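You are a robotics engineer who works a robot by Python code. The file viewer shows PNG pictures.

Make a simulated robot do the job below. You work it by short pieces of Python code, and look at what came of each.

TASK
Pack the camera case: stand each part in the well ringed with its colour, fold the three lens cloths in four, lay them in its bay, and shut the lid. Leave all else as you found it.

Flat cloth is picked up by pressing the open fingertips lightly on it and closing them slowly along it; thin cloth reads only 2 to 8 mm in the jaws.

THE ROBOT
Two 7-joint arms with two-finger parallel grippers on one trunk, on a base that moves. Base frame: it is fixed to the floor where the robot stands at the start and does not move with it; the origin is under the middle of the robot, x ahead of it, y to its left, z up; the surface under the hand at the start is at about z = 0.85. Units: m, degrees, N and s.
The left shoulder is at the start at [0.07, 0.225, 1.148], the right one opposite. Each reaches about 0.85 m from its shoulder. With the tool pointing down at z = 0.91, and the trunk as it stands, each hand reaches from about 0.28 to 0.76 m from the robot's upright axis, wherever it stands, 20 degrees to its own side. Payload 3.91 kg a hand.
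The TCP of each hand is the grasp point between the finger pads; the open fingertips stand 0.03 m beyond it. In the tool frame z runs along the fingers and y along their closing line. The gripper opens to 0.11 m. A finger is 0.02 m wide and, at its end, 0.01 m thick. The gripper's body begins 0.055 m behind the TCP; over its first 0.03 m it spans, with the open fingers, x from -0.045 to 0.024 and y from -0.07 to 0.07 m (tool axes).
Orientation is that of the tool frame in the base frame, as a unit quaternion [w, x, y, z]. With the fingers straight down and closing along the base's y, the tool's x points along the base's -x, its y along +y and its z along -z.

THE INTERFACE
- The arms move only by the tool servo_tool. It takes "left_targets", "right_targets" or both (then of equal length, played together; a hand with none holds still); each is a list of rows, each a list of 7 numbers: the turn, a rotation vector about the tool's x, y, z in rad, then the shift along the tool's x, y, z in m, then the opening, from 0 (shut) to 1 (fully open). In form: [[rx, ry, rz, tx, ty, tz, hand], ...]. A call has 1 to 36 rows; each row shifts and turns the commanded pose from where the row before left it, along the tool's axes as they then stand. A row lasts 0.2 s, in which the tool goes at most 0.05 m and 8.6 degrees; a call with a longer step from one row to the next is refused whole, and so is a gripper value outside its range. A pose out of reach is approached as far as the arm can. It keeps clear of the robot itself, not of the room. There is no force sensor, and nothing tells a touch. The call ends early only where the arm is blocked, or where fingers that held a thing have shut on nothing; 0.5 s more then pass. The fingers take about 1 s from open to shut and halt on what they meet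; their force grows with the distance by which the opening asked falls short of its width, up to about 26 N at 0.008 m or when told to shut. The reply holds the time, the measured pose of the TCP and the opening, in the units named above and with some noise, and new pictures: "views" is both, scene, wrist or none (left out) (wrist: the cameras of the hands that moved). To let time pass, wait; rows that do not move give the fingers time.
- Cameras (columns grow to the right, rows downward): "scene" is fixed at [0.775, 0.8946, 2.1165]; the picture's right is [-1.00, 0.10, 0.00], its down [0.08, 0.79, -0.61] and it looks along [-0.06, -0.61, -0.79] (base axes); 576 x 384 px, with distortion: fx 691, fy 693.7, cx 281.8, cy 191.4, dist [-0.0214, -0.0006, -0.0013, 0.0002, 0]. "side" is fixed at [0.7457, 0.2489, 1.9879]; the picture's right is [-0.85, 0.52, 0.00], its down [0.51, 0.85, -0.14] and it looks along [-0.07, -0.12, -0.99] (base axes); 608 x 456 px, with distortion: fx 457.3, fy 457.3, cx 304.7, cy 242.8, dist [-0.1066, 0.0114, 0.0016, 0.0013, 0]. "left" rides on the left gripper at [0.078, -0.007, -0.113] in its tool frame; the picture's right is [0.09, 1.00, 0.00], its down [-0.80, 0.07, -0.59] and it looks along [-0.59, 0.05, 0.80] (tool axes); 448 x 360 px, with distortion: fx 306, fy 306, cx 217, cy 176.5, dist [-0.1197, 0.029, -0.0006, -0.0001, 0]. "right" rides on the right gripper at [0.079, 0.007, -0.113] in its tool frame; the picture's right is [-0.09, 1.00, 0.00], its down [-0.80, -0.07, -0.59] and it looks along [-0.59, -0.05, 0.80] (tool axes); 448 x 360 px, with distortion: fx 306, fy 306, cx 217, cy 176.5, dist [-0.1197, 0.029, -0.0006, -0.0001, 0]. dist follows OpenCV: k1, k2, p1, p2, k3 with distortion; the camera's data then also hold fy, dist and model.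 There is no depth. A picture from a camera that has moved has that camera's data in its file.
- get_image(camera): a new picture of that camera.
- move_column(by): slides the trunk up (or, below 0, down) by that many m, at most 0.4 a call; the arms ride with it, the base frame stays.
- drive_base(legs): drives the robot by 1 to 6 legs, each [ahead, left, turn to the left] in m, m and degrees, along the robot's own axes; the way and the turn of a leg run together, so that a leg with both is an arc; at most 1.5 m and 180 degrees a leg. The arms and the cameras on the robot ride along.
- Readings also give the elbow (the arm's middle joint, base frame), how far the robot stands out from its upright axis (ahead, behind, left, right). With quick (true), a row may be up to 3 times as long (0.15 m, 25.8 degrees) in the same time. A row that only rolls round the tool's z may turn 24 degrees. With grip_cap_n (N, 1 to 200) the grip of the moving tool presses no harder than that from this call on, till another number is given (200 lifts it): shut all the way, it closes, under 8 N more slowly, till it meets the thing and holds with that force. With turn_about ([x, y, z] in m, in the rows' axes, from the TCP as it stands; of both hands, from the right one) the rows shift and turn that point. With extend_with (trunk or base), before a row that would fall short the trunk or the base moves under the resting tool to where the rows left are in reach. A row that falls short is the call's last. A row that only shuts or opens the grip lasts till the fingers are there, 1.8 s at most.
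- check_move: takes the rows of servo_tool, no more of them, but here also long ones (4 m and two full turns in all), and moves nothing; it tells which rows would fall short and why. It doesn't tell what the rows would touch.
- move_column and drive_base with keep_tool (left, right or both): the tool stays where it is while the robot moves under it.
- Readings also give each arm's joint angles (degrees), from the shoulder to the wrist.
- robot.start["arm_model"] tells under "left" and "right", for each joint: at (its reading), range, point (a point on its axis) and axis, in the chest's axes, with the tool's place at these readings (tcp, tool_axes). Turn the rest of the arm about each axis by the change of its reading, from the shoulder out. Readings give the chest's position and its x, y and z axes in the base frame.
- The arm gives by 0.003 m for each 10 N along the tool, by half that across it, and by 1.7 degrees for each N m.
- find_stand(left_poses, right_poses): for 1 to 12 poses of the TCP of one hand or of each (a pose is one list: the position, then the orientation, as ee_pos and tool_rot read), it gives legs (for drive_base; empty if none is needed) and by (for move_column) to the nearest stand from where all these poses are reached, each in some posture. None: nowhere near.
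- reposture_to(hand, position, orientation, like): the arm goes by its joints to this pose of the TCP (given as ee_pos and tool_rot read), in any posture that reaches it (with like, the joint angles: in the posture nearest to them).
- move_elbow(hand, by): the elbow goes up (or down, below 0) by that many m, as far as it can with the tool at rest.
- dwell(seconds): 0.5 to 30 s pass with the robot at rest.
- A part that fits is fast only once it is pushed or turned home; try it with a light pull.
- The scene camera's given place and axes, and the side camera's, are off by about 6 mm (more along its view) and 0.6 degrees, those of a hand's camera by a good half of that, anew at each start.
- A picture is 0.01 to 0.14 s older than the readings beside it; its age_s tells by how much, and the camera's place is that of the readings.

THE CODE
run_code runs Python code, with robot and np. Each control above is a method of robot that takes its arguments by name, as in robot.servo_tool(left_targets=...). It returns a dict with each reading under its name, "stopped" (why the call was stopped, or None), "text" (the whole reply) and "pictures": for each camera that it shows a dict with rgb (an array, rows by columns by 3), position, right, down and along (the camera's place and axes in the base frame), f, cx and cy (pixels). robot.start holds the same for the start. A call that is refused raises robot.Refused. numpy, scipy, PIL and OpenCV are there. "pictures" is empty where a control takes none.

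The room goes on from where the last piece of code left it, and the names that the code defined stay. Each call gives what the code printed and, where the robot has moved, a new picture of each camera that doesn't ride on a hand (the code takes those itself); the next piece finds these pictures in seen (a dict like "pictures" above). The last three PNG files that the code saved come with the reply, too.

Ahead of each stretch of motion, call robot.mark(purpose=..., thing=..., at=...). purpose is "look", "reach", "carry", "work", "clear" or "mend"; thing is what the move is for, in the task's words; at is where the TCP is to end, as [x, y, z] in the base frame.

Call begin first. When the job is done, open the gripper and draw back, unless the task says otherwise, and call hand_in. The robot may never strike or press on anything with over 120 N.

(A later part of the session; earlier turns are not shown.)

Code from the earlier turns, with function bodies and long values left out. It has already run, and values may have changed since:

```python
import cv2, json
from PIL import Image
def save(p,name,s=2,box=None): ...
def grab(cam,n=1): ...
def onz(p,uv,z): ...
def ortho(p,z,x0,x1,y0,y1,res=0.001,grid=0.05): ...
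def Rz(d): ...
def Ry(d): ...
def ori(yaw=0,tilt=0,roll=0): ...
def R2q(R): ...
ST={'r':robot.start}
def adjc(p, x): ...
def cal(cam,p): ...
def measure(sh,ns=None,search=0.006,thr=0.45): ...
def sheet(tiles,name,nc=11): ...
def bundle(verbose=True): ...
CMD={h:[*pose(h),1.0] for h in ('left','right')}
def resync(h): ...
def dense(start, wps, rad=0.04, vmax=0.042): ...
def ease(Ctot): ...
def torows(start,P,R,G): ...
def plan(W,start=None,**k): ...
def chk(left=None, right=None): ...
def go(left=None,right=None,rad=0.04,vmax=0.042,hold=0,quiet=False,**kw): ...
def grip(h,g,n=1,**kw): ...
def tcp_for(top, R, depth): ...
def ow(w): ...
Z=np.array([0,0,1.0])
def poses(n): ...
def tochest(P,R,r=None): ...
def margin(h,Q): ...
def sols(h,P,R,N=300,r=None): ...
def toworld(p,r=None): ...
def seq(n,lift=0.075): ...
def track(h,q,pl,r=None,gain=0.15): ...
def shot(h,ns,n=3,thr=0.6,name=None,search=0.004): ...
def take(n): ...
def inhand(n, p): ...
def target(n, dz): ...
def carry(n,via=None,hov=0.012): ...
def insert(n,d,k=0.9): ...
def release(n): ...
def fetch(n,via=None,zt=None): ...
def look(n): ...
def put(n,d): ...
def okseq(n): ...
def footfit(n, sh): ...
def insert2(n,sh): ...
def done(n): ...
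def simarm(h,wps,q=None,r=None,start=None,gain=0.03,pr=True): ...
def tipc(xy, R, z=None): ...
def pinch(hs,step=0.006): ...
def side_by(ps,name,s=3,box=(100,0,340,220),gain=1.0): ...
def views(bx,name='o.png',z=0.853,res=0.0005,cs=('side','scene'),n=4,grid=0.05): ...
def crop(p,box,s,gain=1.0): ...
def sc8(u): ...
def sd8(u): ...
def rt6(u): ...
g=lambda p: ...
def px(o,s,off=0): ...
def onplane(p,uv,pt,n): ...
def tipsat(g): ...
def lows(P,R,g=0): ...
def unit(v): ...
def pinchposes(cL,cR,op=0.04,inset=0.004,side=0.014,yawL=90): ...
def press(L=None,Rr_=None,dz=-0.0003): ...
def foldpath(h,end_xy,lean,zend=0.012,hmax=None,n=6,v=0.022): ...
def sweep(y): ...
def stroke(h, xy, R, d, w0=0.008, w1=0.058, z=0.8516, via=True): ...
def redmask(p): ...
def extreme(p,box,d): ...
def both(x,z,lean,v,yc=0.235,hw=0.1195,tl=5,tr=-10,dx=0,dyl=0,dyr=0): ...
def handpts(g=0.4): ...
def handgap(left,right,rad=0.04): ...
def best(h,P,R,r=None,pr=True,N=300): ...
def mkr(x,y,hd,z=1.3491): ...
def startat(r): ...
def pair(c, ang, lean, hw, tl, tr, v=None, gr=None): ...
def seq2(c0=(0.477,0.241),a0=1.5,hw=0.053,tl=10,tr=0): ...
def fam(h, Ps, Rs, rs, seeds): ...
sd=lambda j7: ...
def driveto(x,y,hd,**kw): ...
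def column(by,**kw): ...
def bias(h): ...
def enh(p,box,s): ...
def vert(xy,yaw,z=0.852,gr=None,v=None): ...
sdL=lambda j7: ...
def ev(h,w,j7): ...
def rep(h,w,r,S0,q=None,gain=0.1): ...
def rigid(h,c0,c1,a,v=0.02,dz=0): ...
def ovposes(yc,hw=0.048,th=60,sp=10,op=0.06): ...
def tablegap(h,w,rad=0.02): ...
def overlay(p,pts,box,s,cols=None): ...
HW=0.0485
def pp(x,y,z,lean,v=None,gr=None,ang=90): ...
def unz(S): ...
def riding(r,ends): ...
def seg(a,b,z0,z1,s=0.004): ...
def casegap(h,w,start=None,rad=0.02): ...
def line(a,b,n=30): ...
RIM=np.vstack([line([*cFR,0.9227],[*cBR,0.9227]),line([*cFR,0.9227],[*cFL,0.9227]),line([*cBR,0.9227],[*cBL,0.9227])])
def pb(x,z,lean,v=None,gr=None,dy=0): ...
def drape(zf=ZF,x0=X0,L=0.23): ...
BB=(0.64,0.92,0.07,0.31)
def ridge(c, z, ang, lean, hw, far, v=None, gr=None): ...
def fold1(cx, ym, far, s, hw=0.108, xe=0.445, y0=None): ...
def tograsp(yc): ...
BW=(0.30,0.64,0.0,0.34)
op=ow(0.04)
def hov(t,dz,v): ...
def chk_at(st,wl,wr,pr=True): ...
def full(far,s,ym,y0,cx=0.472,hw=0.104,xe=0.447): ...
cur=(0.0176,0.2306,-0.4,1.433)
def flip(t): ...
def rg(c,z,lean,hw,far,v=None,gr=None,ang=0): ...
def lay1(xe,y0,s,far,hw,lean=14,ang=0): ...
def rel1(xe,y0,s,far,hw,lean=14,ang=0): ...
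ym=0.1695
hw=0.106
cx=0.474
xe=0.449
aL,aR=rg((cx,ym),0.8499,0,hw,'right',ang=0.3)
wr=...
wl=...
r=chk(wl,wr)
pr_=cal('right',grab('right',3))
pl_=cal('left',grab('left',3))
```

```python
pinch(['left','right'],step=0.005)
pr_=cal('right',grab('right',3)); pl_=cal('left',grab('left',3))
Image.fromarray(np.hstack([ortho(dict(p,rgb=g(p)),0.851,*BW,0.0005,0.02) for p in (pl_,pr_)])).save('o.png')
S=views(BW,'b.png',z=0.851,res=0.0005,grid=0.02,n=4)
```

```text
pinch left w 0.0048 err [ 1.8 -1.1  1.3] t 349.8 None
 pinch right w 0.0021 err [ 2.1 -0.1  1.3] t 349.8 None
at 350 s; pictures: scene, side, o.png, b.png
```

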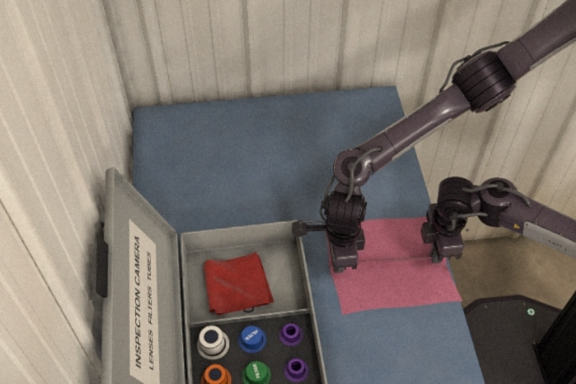

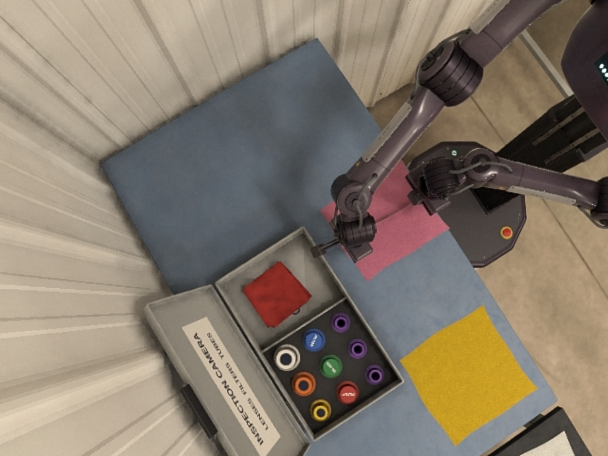

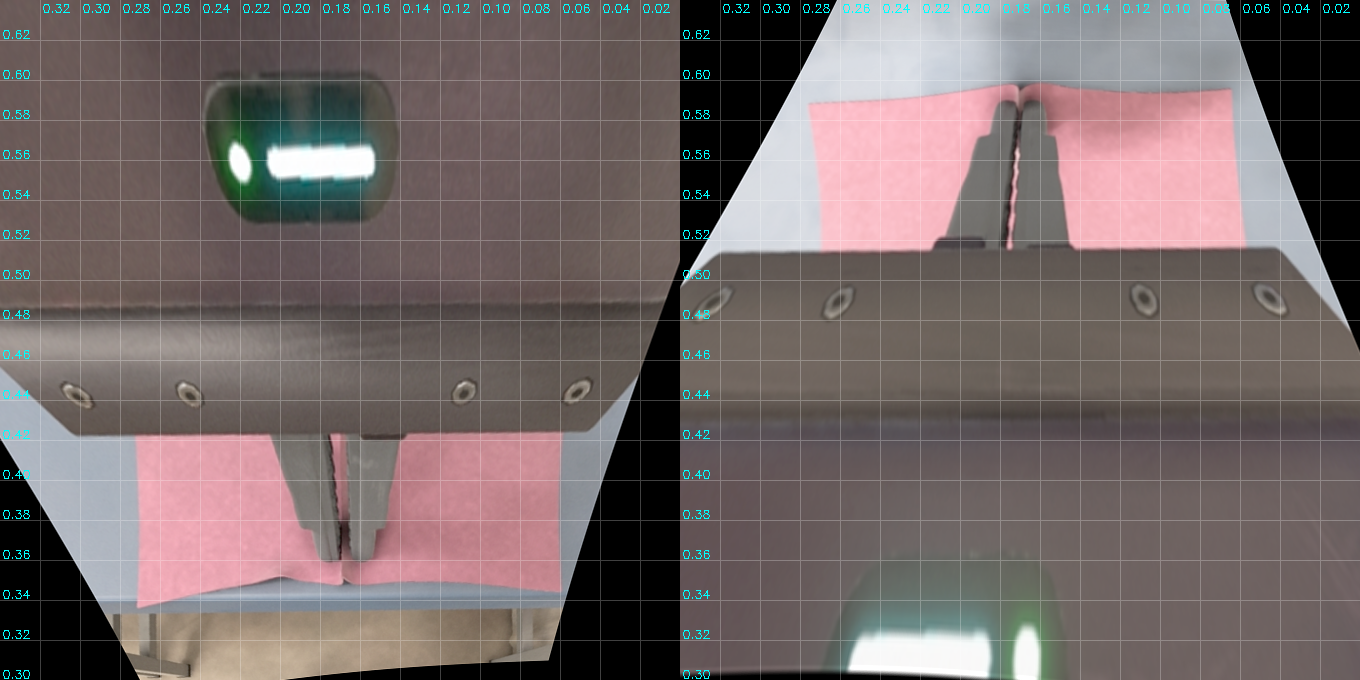

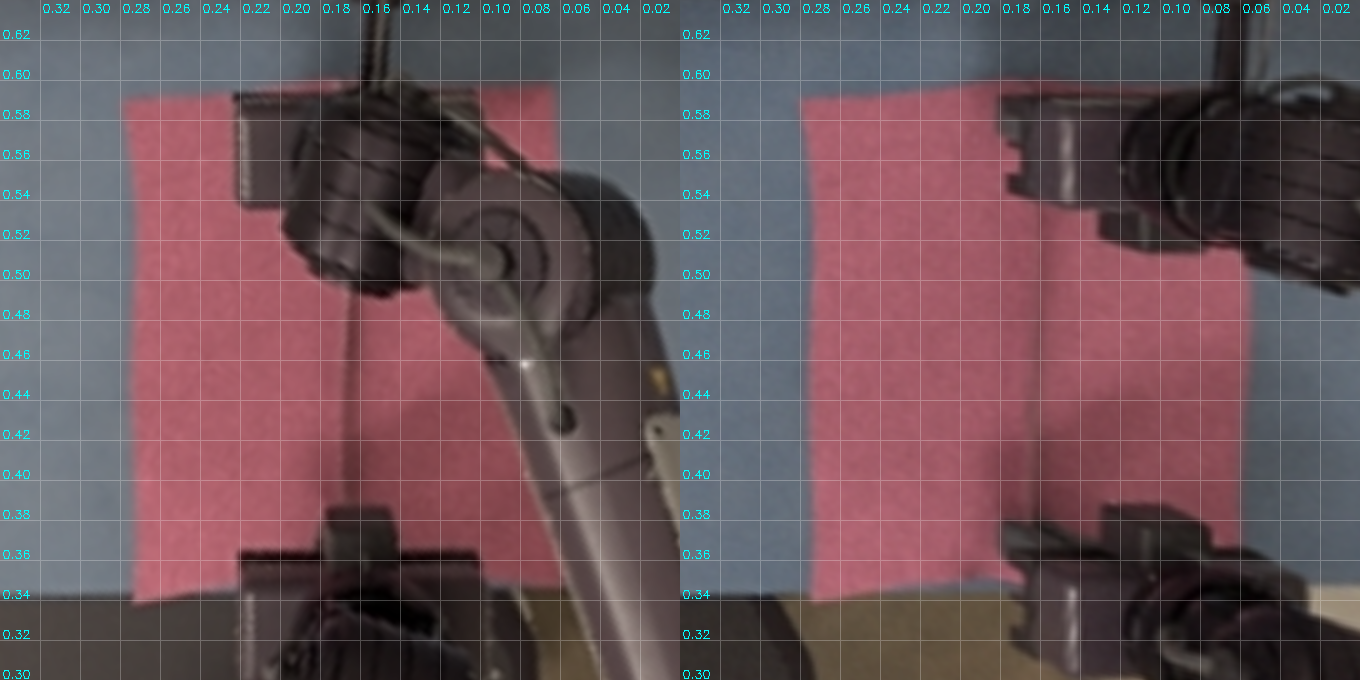

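```python
xe=0.4515; y0=0.277; lean=12
def lay1(xe,y0,s,far,hw,lean=14,ang=0,L=0.105):
    return [rg((xe,y0-s*0.020),0.851+L+0.016,0,hw,far,0.025,ang=ang),rg((xe,y0-s*0.004),0.851+L+0.002,s*3,hw,far,0.010,ang=ang),rg((xe,y0+s*(L-0.011)),0.867,s*lean,hw,far,0.014,ang=ang)]
up=[rg((cx,ym),0.868,0,hw,'right',0.008,ang=0.3),rg((cx-0.004,ym+0.008),0.935,0,hw,'right',0.02,ang=0.3),rg((cx-0.012,ym+0.05),0.972,0,hw,'right',0.022,ang=0.3)]
Ly=lay1(xe,y0,-1,'right',hw,lean,ang=0.3)
r=chk(*unz(up+Ly+rel1(xe,y0,-1,'right',hw,lean))); assert 'every' in r['text']
robot.mark(purpose='work',thing='pink lens cloth',at=[float(v) for v in Ly[-1][1][0]])
a,b=unz(up+Ly[:1]); go(left=a,right=b,rad=0.025)
pr_=cal('right',grab('right',2)); pl_=cal('left',grab('left',2))
Image.fromarray(np.hstack([cv2.resize(g(p)[:260],None,fx=1.7,fy=1.7,interpolation=cv2.INTER_CUBIC) for p in (pl_,pr_)])).save('a.png')
save(g(grab('scene',2)),'b.png',4,(300,170,520,350))
```

```text
check: every row is in reach
 left n=13 t=354.1 at [0.3467 0.2957 1.0009] err mm [ 1.2 -0.7 -1.1] deg [0.1 0.3 0. ] w 0.0021 q [-10.1, 10.9, -35.9, 116.2, 12.8, -102.1, 25.2]
 right n=13 t=354.1 at [0.5587 0.2977 1.0015] err mm [ 1.2  0.1 -0.5] deg [-0.1 -0.1  0. ] w 0.0021 q [46.7, -15.4, -27.4, 37.6, -64.2, -79.1, -87.1]
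at 354 s; pictures: scene, side, a.png, b.png
```

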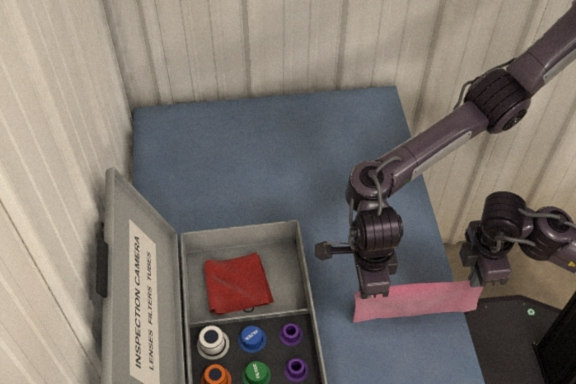

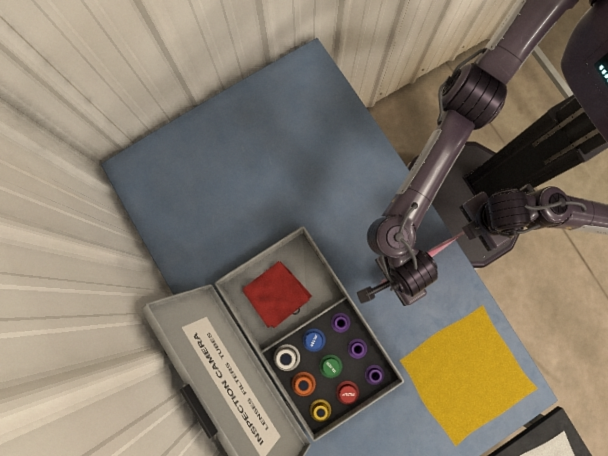

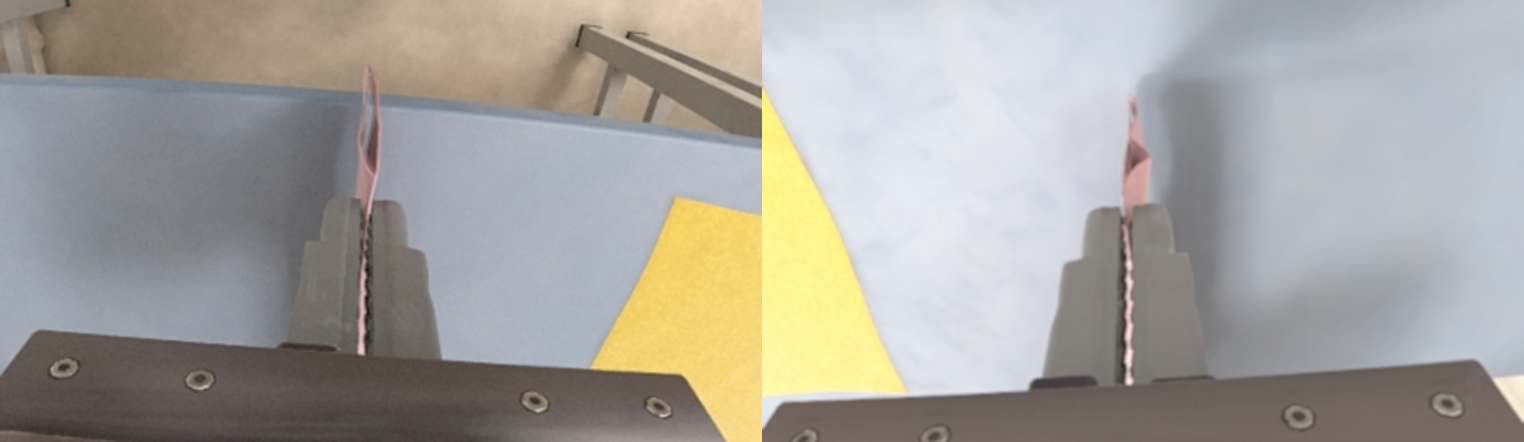

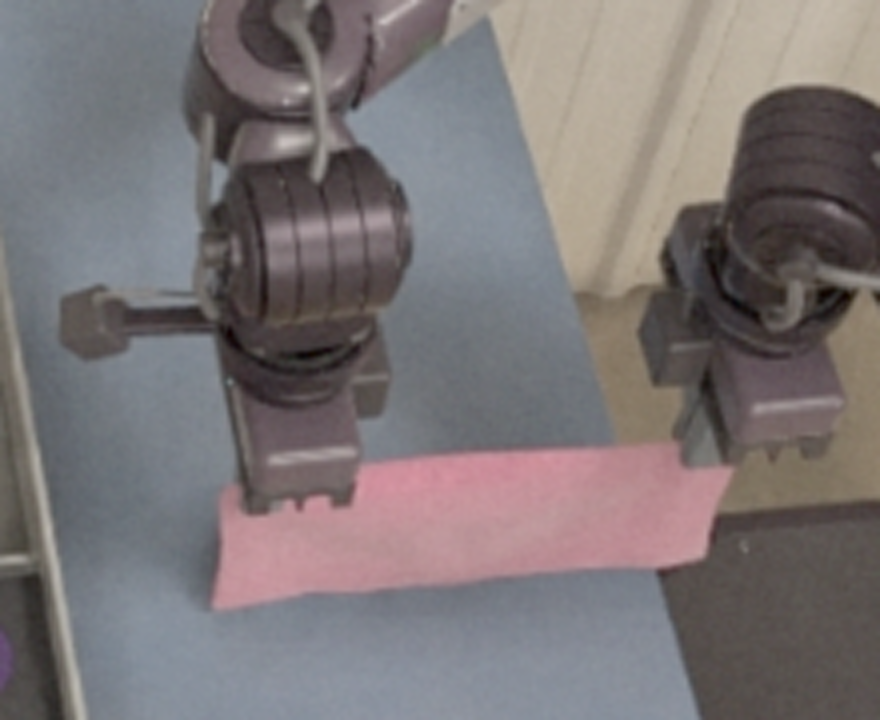

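```python
a,b=unz(Ly[1:]); go(left=a,right=b,rad=0.012)
pr_=cal('right',grab('right',3)); pl_=cal('left',grab('left',3))
Image.fromarray(np.hstack([cv2.resize(g(p)[:260],None,fx=1.7,fy=1.7,interpolation=cv2.INTER_CUBIC) for p in (pl_,pr_)])).save('a.png')
BW=(0.29,0.62,0.10,0.34)
Image.fromarray(np.hstack([ortho(dict(p,rgb=g(p)),0.852,*BW,0.0005,0.02) for p in (pl_,pr_,cal('scene',grab('scene',4)))])).save('o.png')
```

```text
left n=14 t=358.4 at [0.3477 0.176  0.8957] err mm [ 2.2 -0.2 -0.6] deg [-0.3  0.1  0.2] w 0.0018 q [8.7, -1.1, -59.7, 78.5, 14.1, -94.0, 45.4]
 right n=14 t=358.4 at [0.559  0.1765 0.896 ] err mm [ 1.5 -0.8 -0.3] deg [-0.1 -0.1 -0.2] w 0.0021 q [37.0, 3.5, -30.2, 42.9, -59.1, -53.2, -101.4]
at 359 s; pictures: scene, side, a.png, o.png
```

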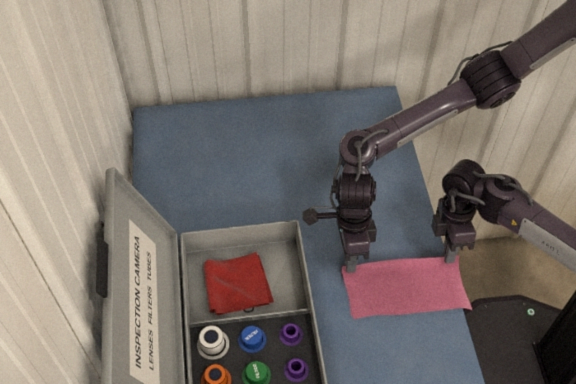

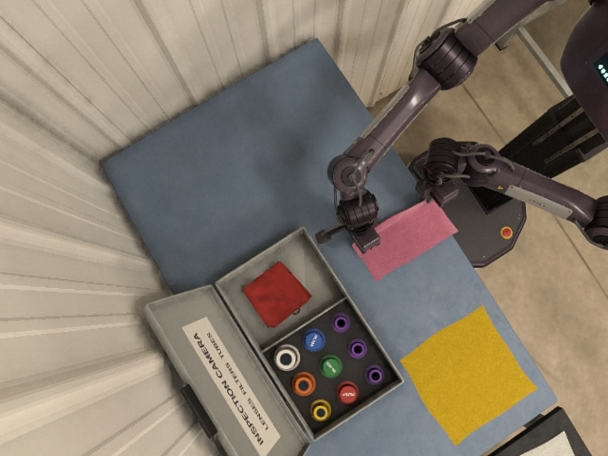

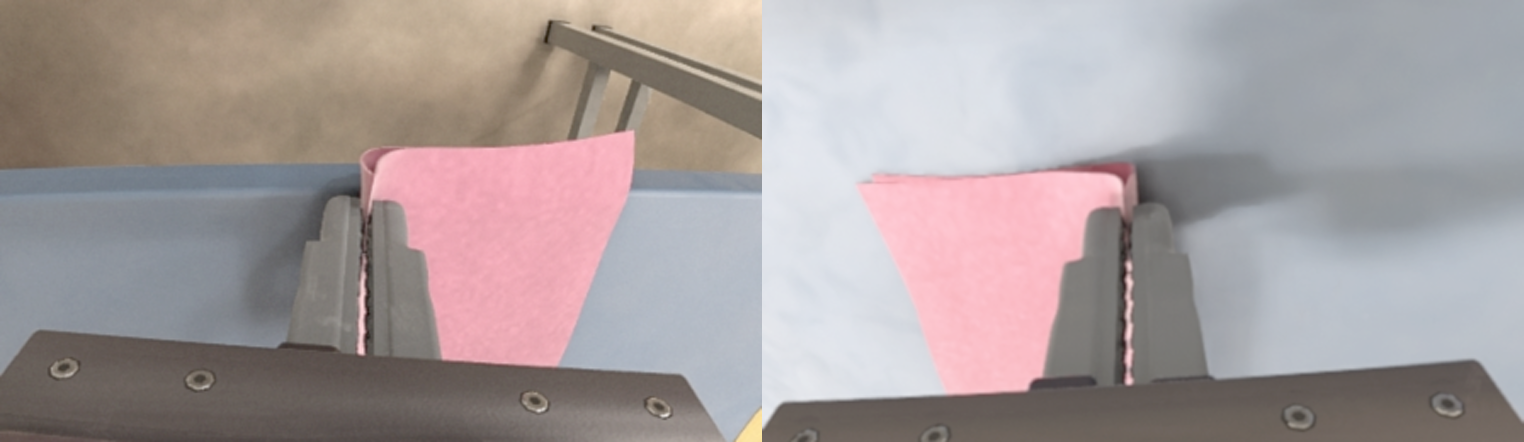

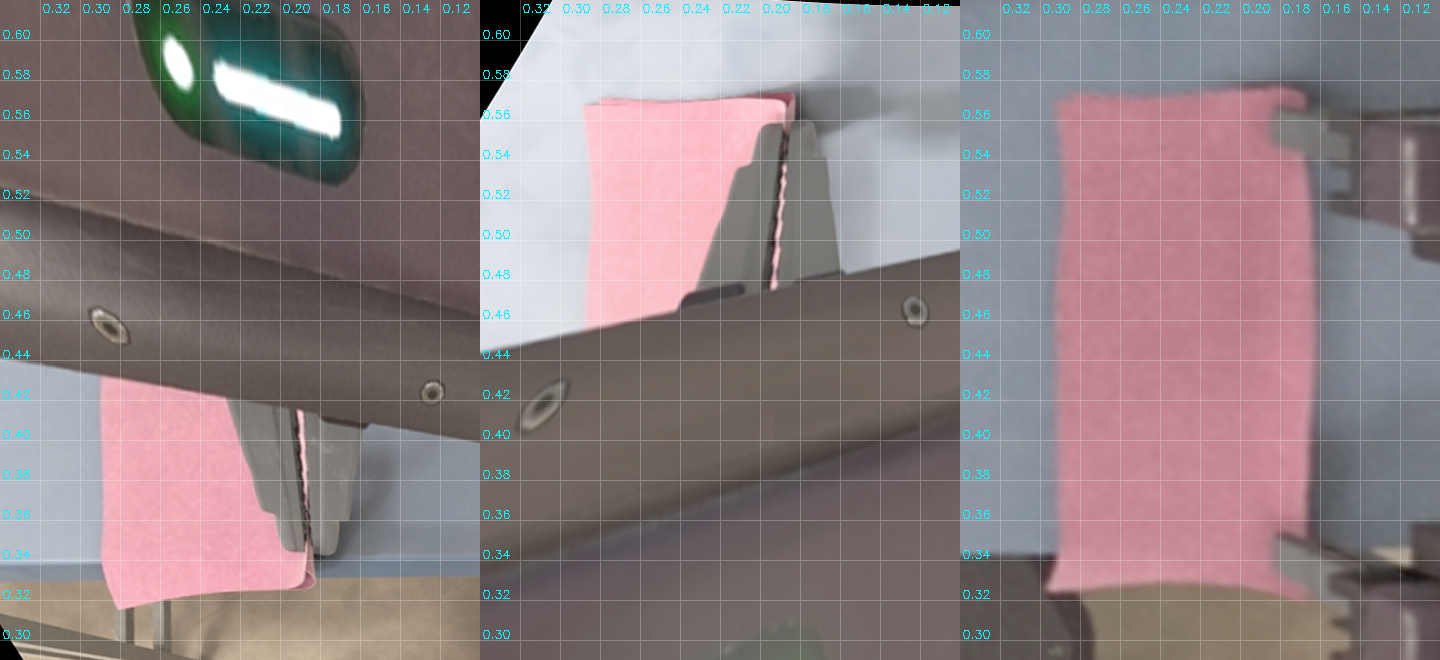

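```python
R1=rel1(xe,y0,-1,'right',hw,lean,ang=0.3); a,b=unz(R1)
yc=0.226; pre,at=ovposes(yc); m=pair([0.32,yc,0.905],90,38,0.09,8,10)
wl=a+[([0.335,0.255,0.945],Ry(-10)@ori(-42,3),ow(0.05)),m[0],pre[0]]
wr=b+[([0.46,0.125,0.95],Ry(-10)@ori(128,5),ow(0.05)),m[1],pre[1]]
print(handgap(wl+[at[0]],wr+[at[1]],0.02).min(),tablegap('left',wl).min(),tablegap('right',wr).min()); r=chk(wl+[at[0]],wr+[at[1]])
o,W=rep('right',wr,ST['r'],CMD); o,W=rep('left',wl,ST['r'],CMD)
assert 'every' in r['text']
robot.mark(purpose='clear',thing='pink lens cloth',at=[float(v) for v in b[-1][0]])
go(left=a,right=b,rad=0.008)
robot.mark(purpose='reach',thing='pink lens cloth',at=[float(v) for v in at[1][0]])
go(left=wl[3:],right=wr[3:],rad=0.03)
pr_=cal('right',grab('right',4)); pl_=cal('left',grab('left',4)); print(ST['r']['right_elbow'])
ys=np.arange(0.10,0.40,0.01); E1=np.c_[0.342-0.015*(ys-0.17),ys,np.full_like(ys,0.850)]
Image.fromarray(np.hstack([overlay(pl_,[E1],(150,40,310,220),4),overlay(pr_,[E1],(130,40,290,220),4)])).save('a.png')
S=views(BW,'b.png',res=0.0004,n=6,grid=0.02,z=0.85)
```

```text
0.037 0.012 0.012
check: every row is in reach
   right err 0.0001 margin [50. 27. 73. 28.  7. 34. 71.] elbow y -0.19 -0.01 chest 0.071 end [-16.  25. -74.  86.  59.  -6. -59.] wrist [0.118 0.137 0.964]
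   left err 0.0002 margin [ 62.  19.   2.  28.   1.  19. 126.] elbow y 0.41 0.64 chest 0.041 end [  15.   22. -122.   79.   83.  -35.  -40.] wrist [0.118 0.315 0.964]
 left n=7 t=361.0 at [0.3476 0.1573 0.9447] err mm [ 2.1 -0.6 -0.2] deg [0.  0.2 0.2] w 0.0246 q [6.0, -1.2, -56.4, 88.5, 13.9, -97.0, 42.9]
 right n=7 t=361.0 at [0.5588 0.159  0.9444] err mm [ 1.3 -0.  -0.5] deg [ 0.2 -0.2 -0.3] w 0.026 q [38.0, 4.1, -27.7, 50.7, -72.5, -64.6, -88.2]
 left n=19 t=365.8 at [0.2818 0.2818 0.8705] err mm [ 1.9 -0.4 -0.3] deg [-0.   0.2 -0.2] w 0.0584 q [17.2, 21.1, -124.2, 78.8, 83.3, -37.4, -39.0]
 right n=19 t=365.8 at [0.2816 0.1705 0.8693] err mm [ 1.7  0.7 -1.5] deg [ 0.2 -0.1 -0.2] w 0.0603 q [-19.3, 24.0, -68.5, 86.2, 54.7, -3.2, -61.0]
[0.001, -0.101, 1.165]
at 366 s; pictures: scene, side, a.png, b.png
```

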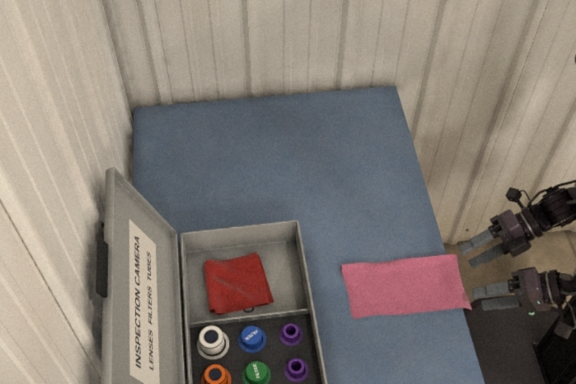

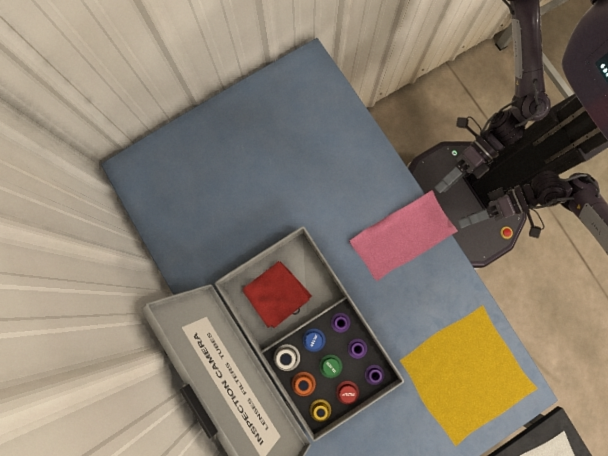

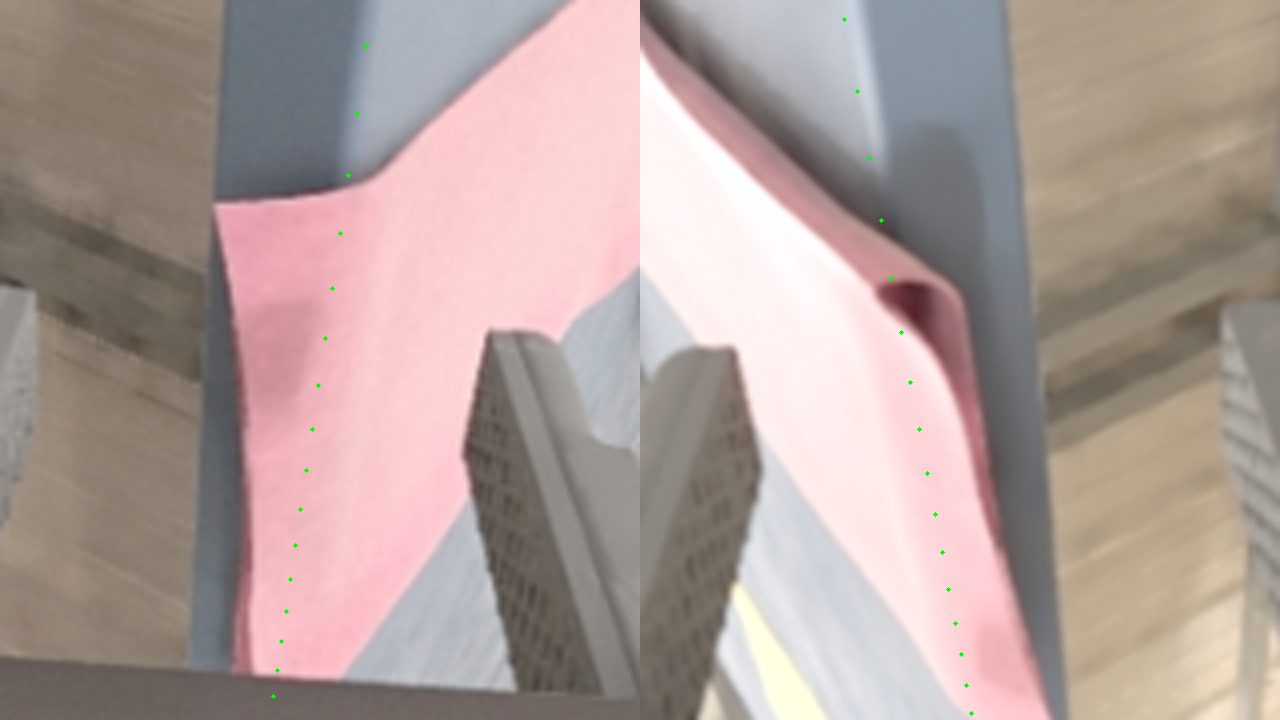

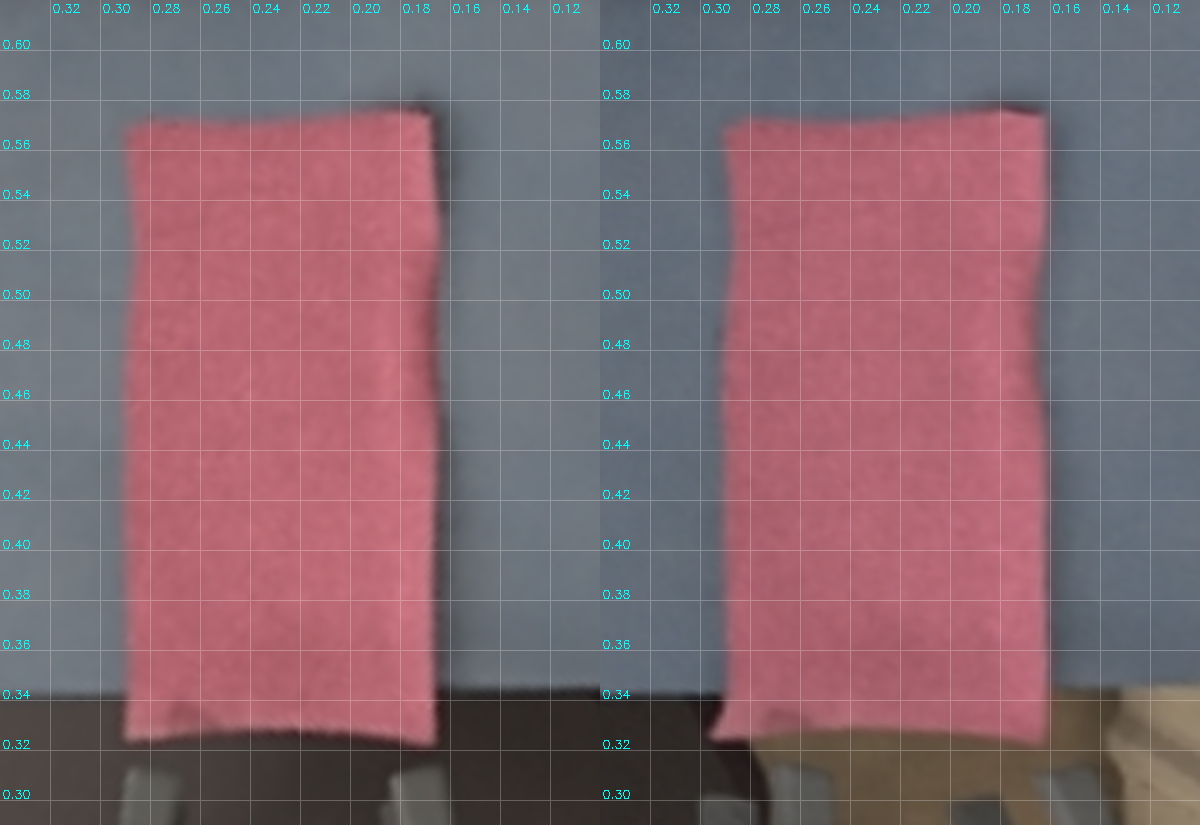

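```python
yc=0.225
mid=pair([0.318,yc,0.853],90,60,HW+0.001,10,10,0.012,ow(0.076)); at=pair([0.3372,yc,0.8565],90,60,HW,10,10,0.010,ow(0.076))
r=chk(*unz([mid,at])); assert 'every' in r['text']
a,b=unz([mid,at]); go(left=a,right=b,rad=0.01)
p0=[grab(h,1) for h in ('left','right')]
pinch(['left','right'],step=0.016)
p1=[grab(h,2) for h in ('left','right')]
Image.fromarray(np.vstack([np.hstack([crop(dict(rgb=g(p)),(110,40,330,220),3) for p in pp]) for pp in (p0,p1)])).save('a.png')
```

```text
check: every row is in reach
 left n=5 t=367.2 at [0.3127 0.2783 0.8704] err mm [ 1.1 -0.4 -0.9] deg [-0.1  0.3 -0.1] w 0.0766 q [14.3, 24.0, -112.8, 80.3, 74.6, -32.0, -40.5]
 right n=5 t=367.2 at [0.3128 0.1714 0.8703] err mm [ 1.2  0.1 -1. ] deg [ 0.2 -0.  -0.2] w 0.0764 q [-16.3, 23.7, -67.0, 86.1, 51.8, -5.8, -60.7]
 pinch left w 0.0021 err [ 1.8  0.2 -0.4] t 374.8 None
 pinch right w 0.0023 err [ 1.9  0.8 -0.7] t 374.8 None
at 375 s; pictures: scene, side, a.png
```

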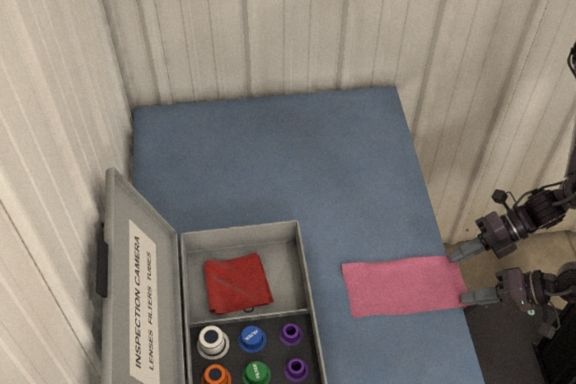

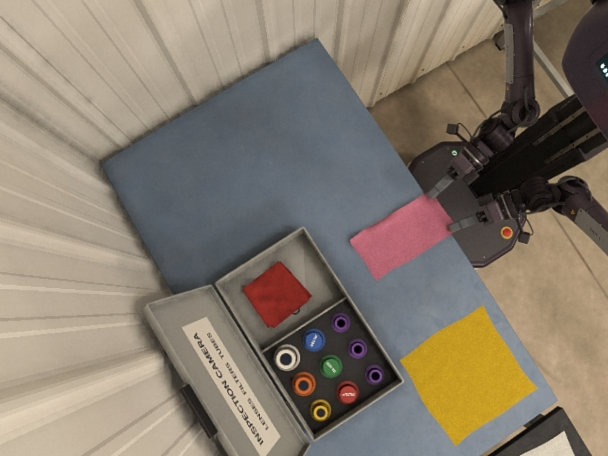

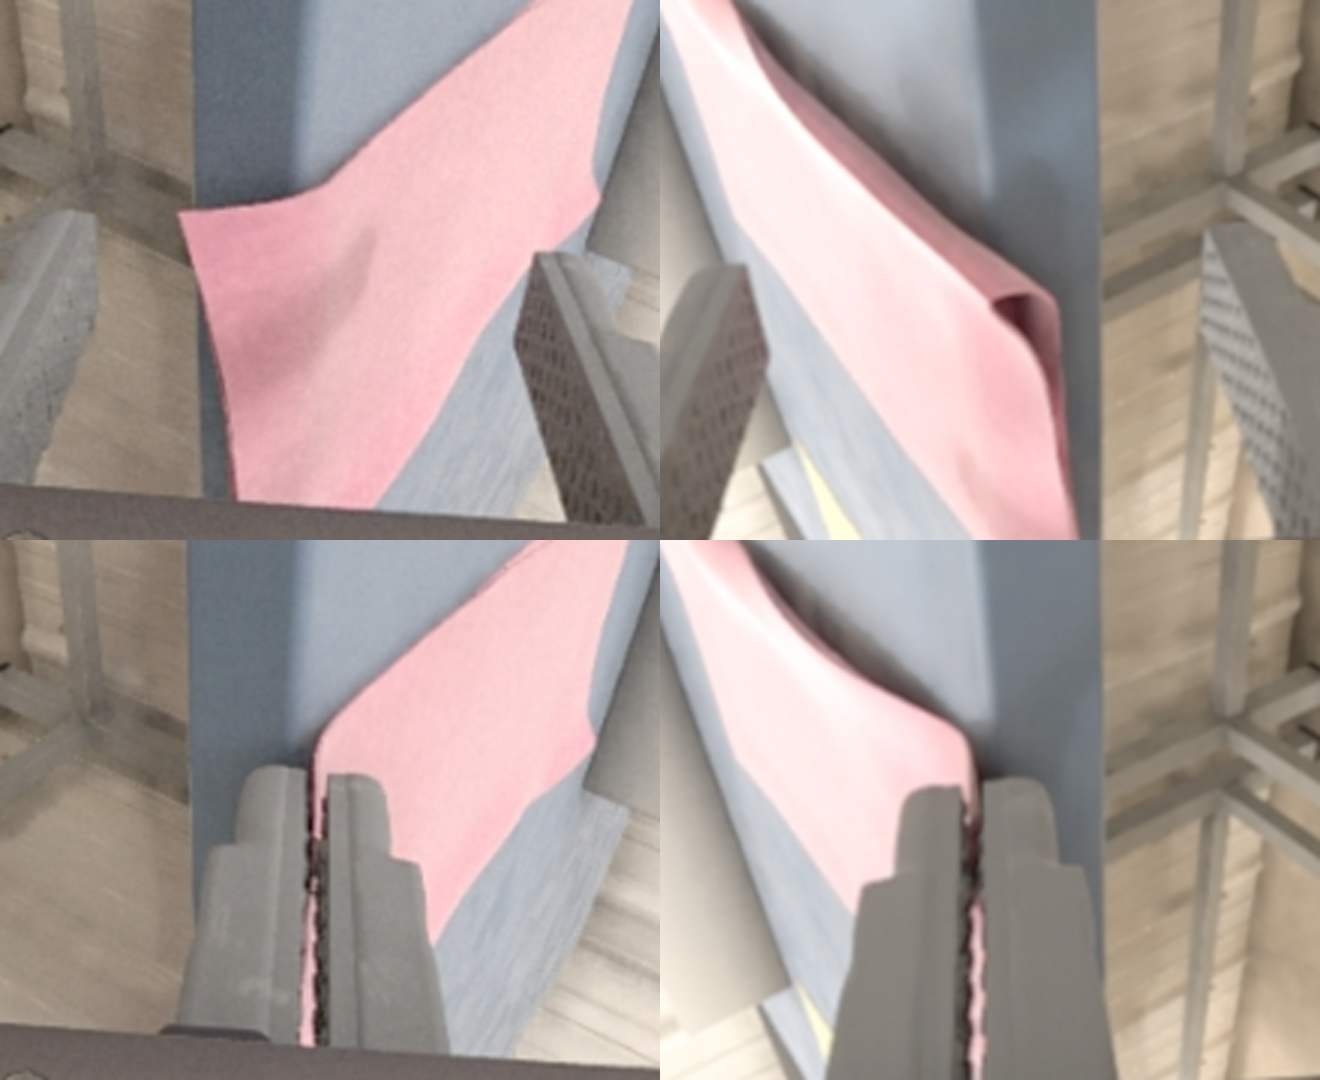

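```python
lift=[pp(0.342,yc,0.872,60,0.01),pp(0.385,yc,0.94,54,0.025),pp(0.46,yc,1.06,46,0.03),pp(0.52,yc-0.005,1.14,42,0.03),pp(0.535,yc-0.01,1.19,42,0.025)]
wl,wr=unz(lift); r=chk(wl,wr); assert 'every' in r['text']
qs={}
for h,w in (('left',wl),('right',wr)): o,W=rep(h,w,ST['r'],CMD); qs[h]=o[-1,:7]
robot.mark(purpose='carry',thing='pink lens cloth',at=[float(v) for v in wr[-1][0]])
go(left=wl,right=wr,rad=0.03)
pr_=cal('right',grab('right',2)); pl_=cal('left',grab('left',2))
Image.fromarray(np.hstack([cv2.resize(g(p)[:260],None,fx=1.7,fy=1.7,interpolation=cv2.INTER_CUBIC) for p in (pl_,pr_)])).save('a.png')
def pb(x,z,lean,v=None,gr=None,ang=93,yb=0.190): return pair([x,yb+(x-0.80)*np.tan(np.radians(ang-90)),z],ang,lean,HW,10,10,v,gr)
A,B=drape(0.864,0.750,0.234); chk_at((0.18,0.21,-0.4,1.433),*unz(A+B))
save(g(grab('scene',2)),'b.png',4,(280,120,500,320))
```

```text
check: every row is in reach
   left err 0.0 margin [ 73.  29.  39.  18.  13.  27. 121.] elbow y 0.47 0.64 chest 0.038 end [ 10.   6. -25. 124. -22. -88. -45.] wrist [0.39  0.302 1.351]
   right err 0.0 margin [51. 33. 82. 18. 35. 27. 94.] elbow y -0.14 -0.04 chest 0.024 end [  9.  10. -31. 126.  18. -88. -78.] wrist [0.39  0.128 1.351]
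 left n=17 t=378.7 at [0.5169 0.2681 1.2109] err mm [ 1.7 -0.6 -1.1] deg [ 0.  -0.  -0.1] w 0.0023 q [10.5, 8.4, -29.0, 124.7, -10.2, -88.2, -51.0]
 right n=17 t=378.7 at [0.517  0.1607 1.2108] err mm [ 1.8 -0.6 -1.2] deg [ 0.1 -0.1  0.1] w 0.0021 q [8.4, 9.7, -31.0, 126.7, 17.6, -87.5, -77.1]
(0.18, 0.21, -0.4, 1.433) every row is in reach
at 379 s; pictures: scene, side, a.png, b.png
```

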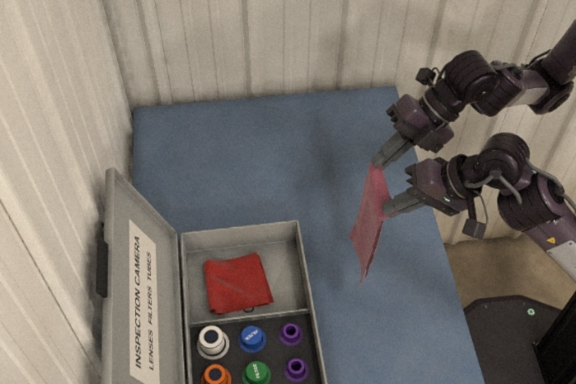

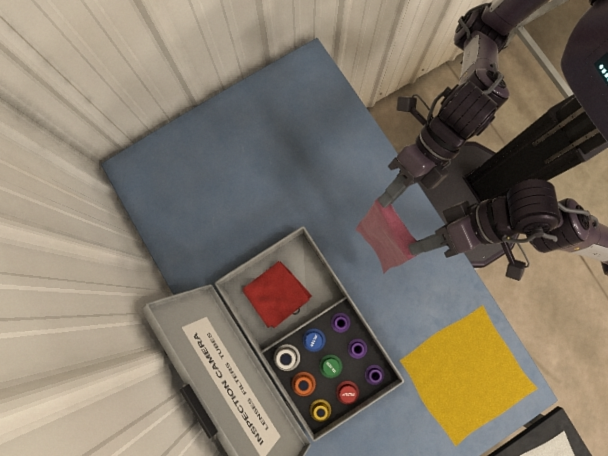

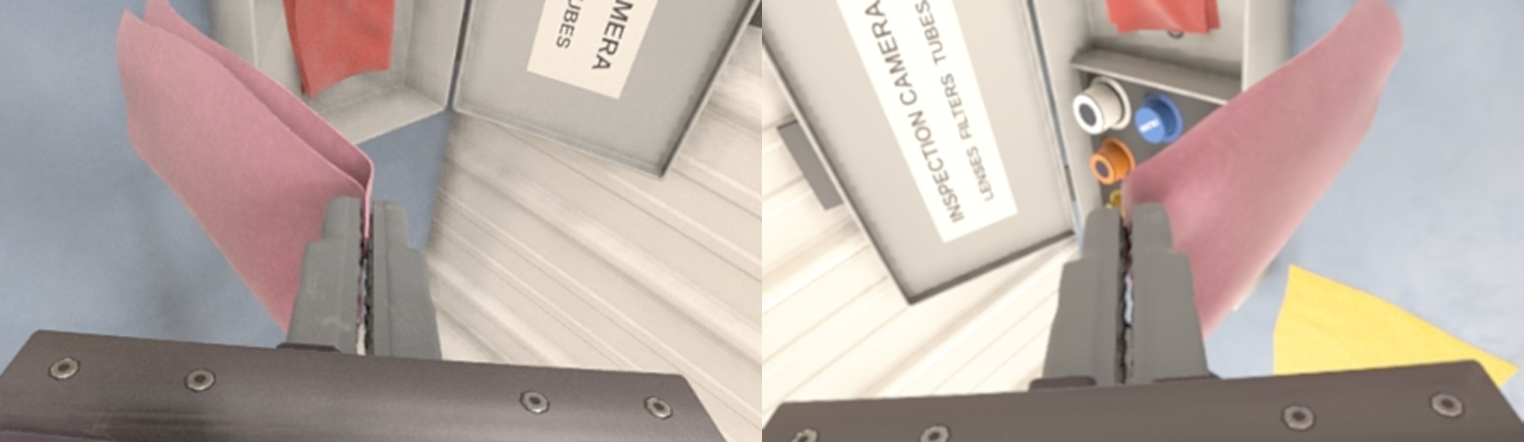

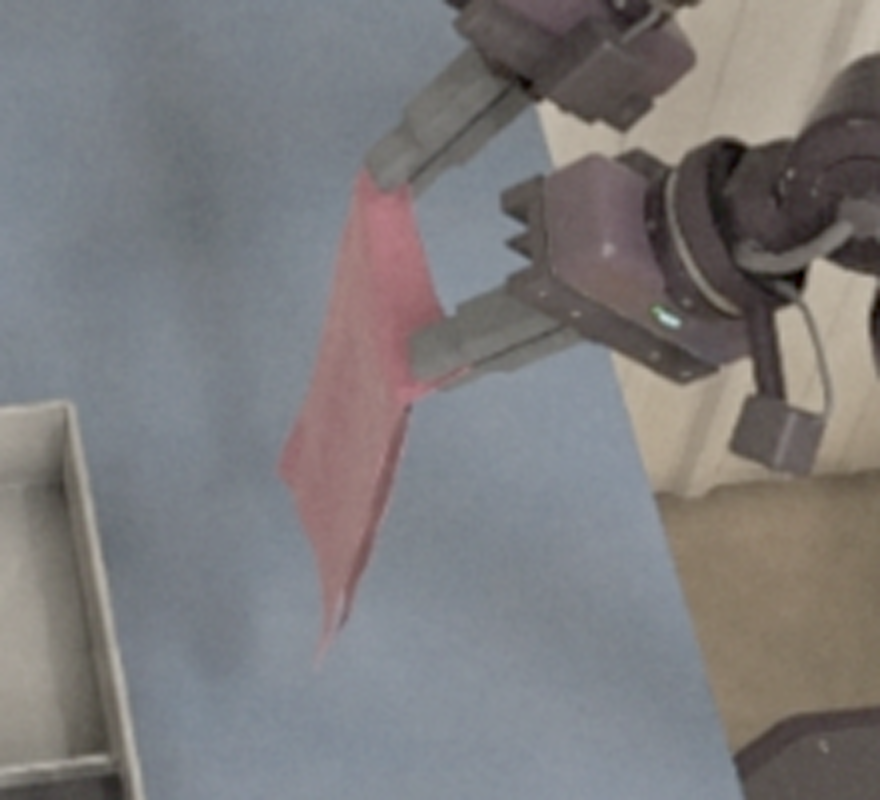

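```python
robot.mark(purpose='carry',thing='pink lens cloth',at=[0.68,0.14,1.21])
driveto(0.178,0.208,-0.4)
print('tips',[CMD[h][0]+CMD[h][1][:,2]*0.03 for h in ('left','right')],ST['r']['right_elbow'])
import time; time.sleep(1.5)
pr_=cal('right',grab('right',1)); pl_=cal('left',grab('left',1))
Image.fromarray(np.hstack([overlay(p,[RIM],(0,0,448,220),2) for p in (pl_,pr_)])).save('a.png')
r=chk(*unz(A+B))
```

```text
base [0.1823, 0.2079, -0.3] None t 381.7
tips [array([0.6998, 0.2423, 1.1887]), array([0.6997, 0.1452, 1.1885])] [0.31, -0.059, 1.142]
check: every row is in reach
at 384 s; pictures: scene, side, a.png
```

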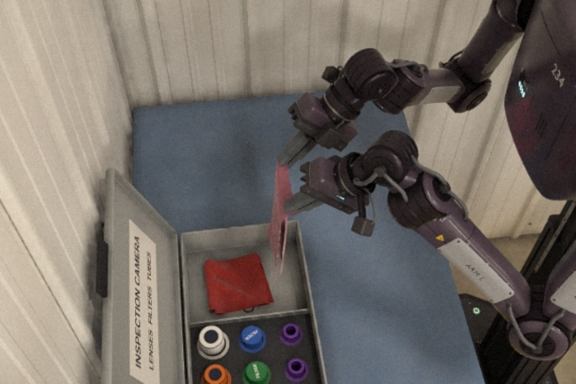

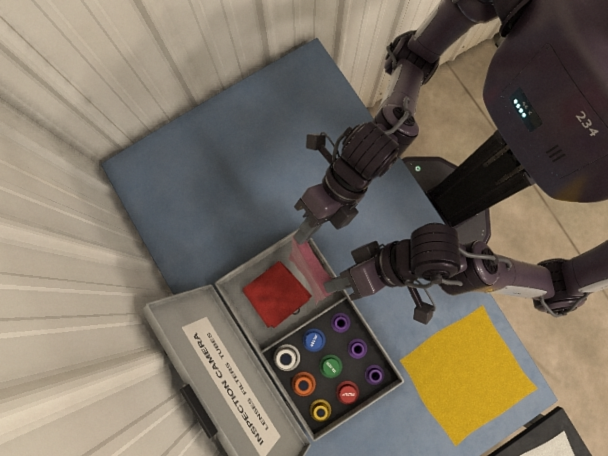

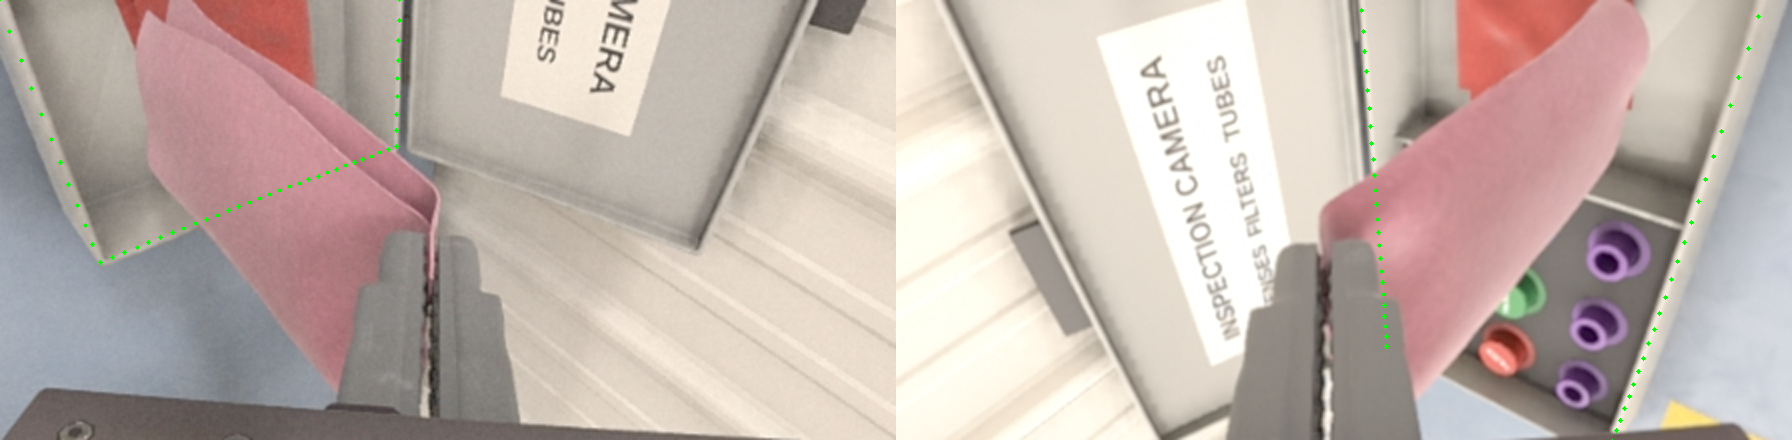

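```python
print(onz(pl_,(70,6),0.955),onz(pl_,(74,80),0.955),onz(pl_,(87,-4),0.955))
A,B=drape(0.864,0.746,0.234); r=chk(*unz(A+B)); assert 'every' in r['text']
print(casegap('left',unz(A+B)[0])[1],casegap('right',unz(A+B)[1]))
robot.mark(purpose='work',thing='pink lens cloth',at=[float(v) for v in B[-1][1][0]])
al,ar=unz(A); go(left=al,right=ar,rad=0.015)
pr_=cal('right',grab('right',3)); pl_=cal('left',grab('left',3))
Image.fromarray(np.hstack([cv2.resize(g(p)[:260],None,fx=1.7,fy=1.7,interpolation=cv2.INTER_CUBIC) for p in (pl_,pr_)])).save('a.png')
Image.fromarray(np.hstack([ortho(dict(p,rgb=g(p)),0.865,*BB,0.0005,0.02) for p in (pl_,pr_,cal('scene',grab('scene',4)))])).save('o.png')
```

```text
[[0.7121 0.2427 0.955 ]] [[0.6993 0.1648 0.955 ]] [[0.731  0.2491 0.955 ]]
check: every row is in reach
0.048 (array([0.249, 0.233, 0.216, 0.201, 0.191, 0.182, 0.174, 0.168, 0.162, 0.156, 0.146, 0.135, 0.125, 0.115, 0.104, 0.094, 0.084, 0.075, 0.063, 0.052,
       0.044, 0.038, 0.033, 0.031, 0.029, 0.028, 0.026, 0.025, 0.023, 0.022, 0.021]), np.float64(0.046))
 left n=20 t=389.0 at [0.8521 0.2459 1.0121] err mm [-1.  -0.7  0.3] deg [ 0.  -0.1 -0.1] w 0.0023 q [36.0, -7.4, -13.7, 54.4, -14.2, -67.9, -58.8]
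 right n=20 t=389.0 at [0.8576 0.1403 1.0125] err mm [-1.1  1.   0.7] deg [0.1 0.  0.2] w 0.0021 q [35.9, -7.8, -6.1, 54.2, -14.9, -69.0, -70.9]
at 389 s; pictures: scene, side, a.png, o.png
```

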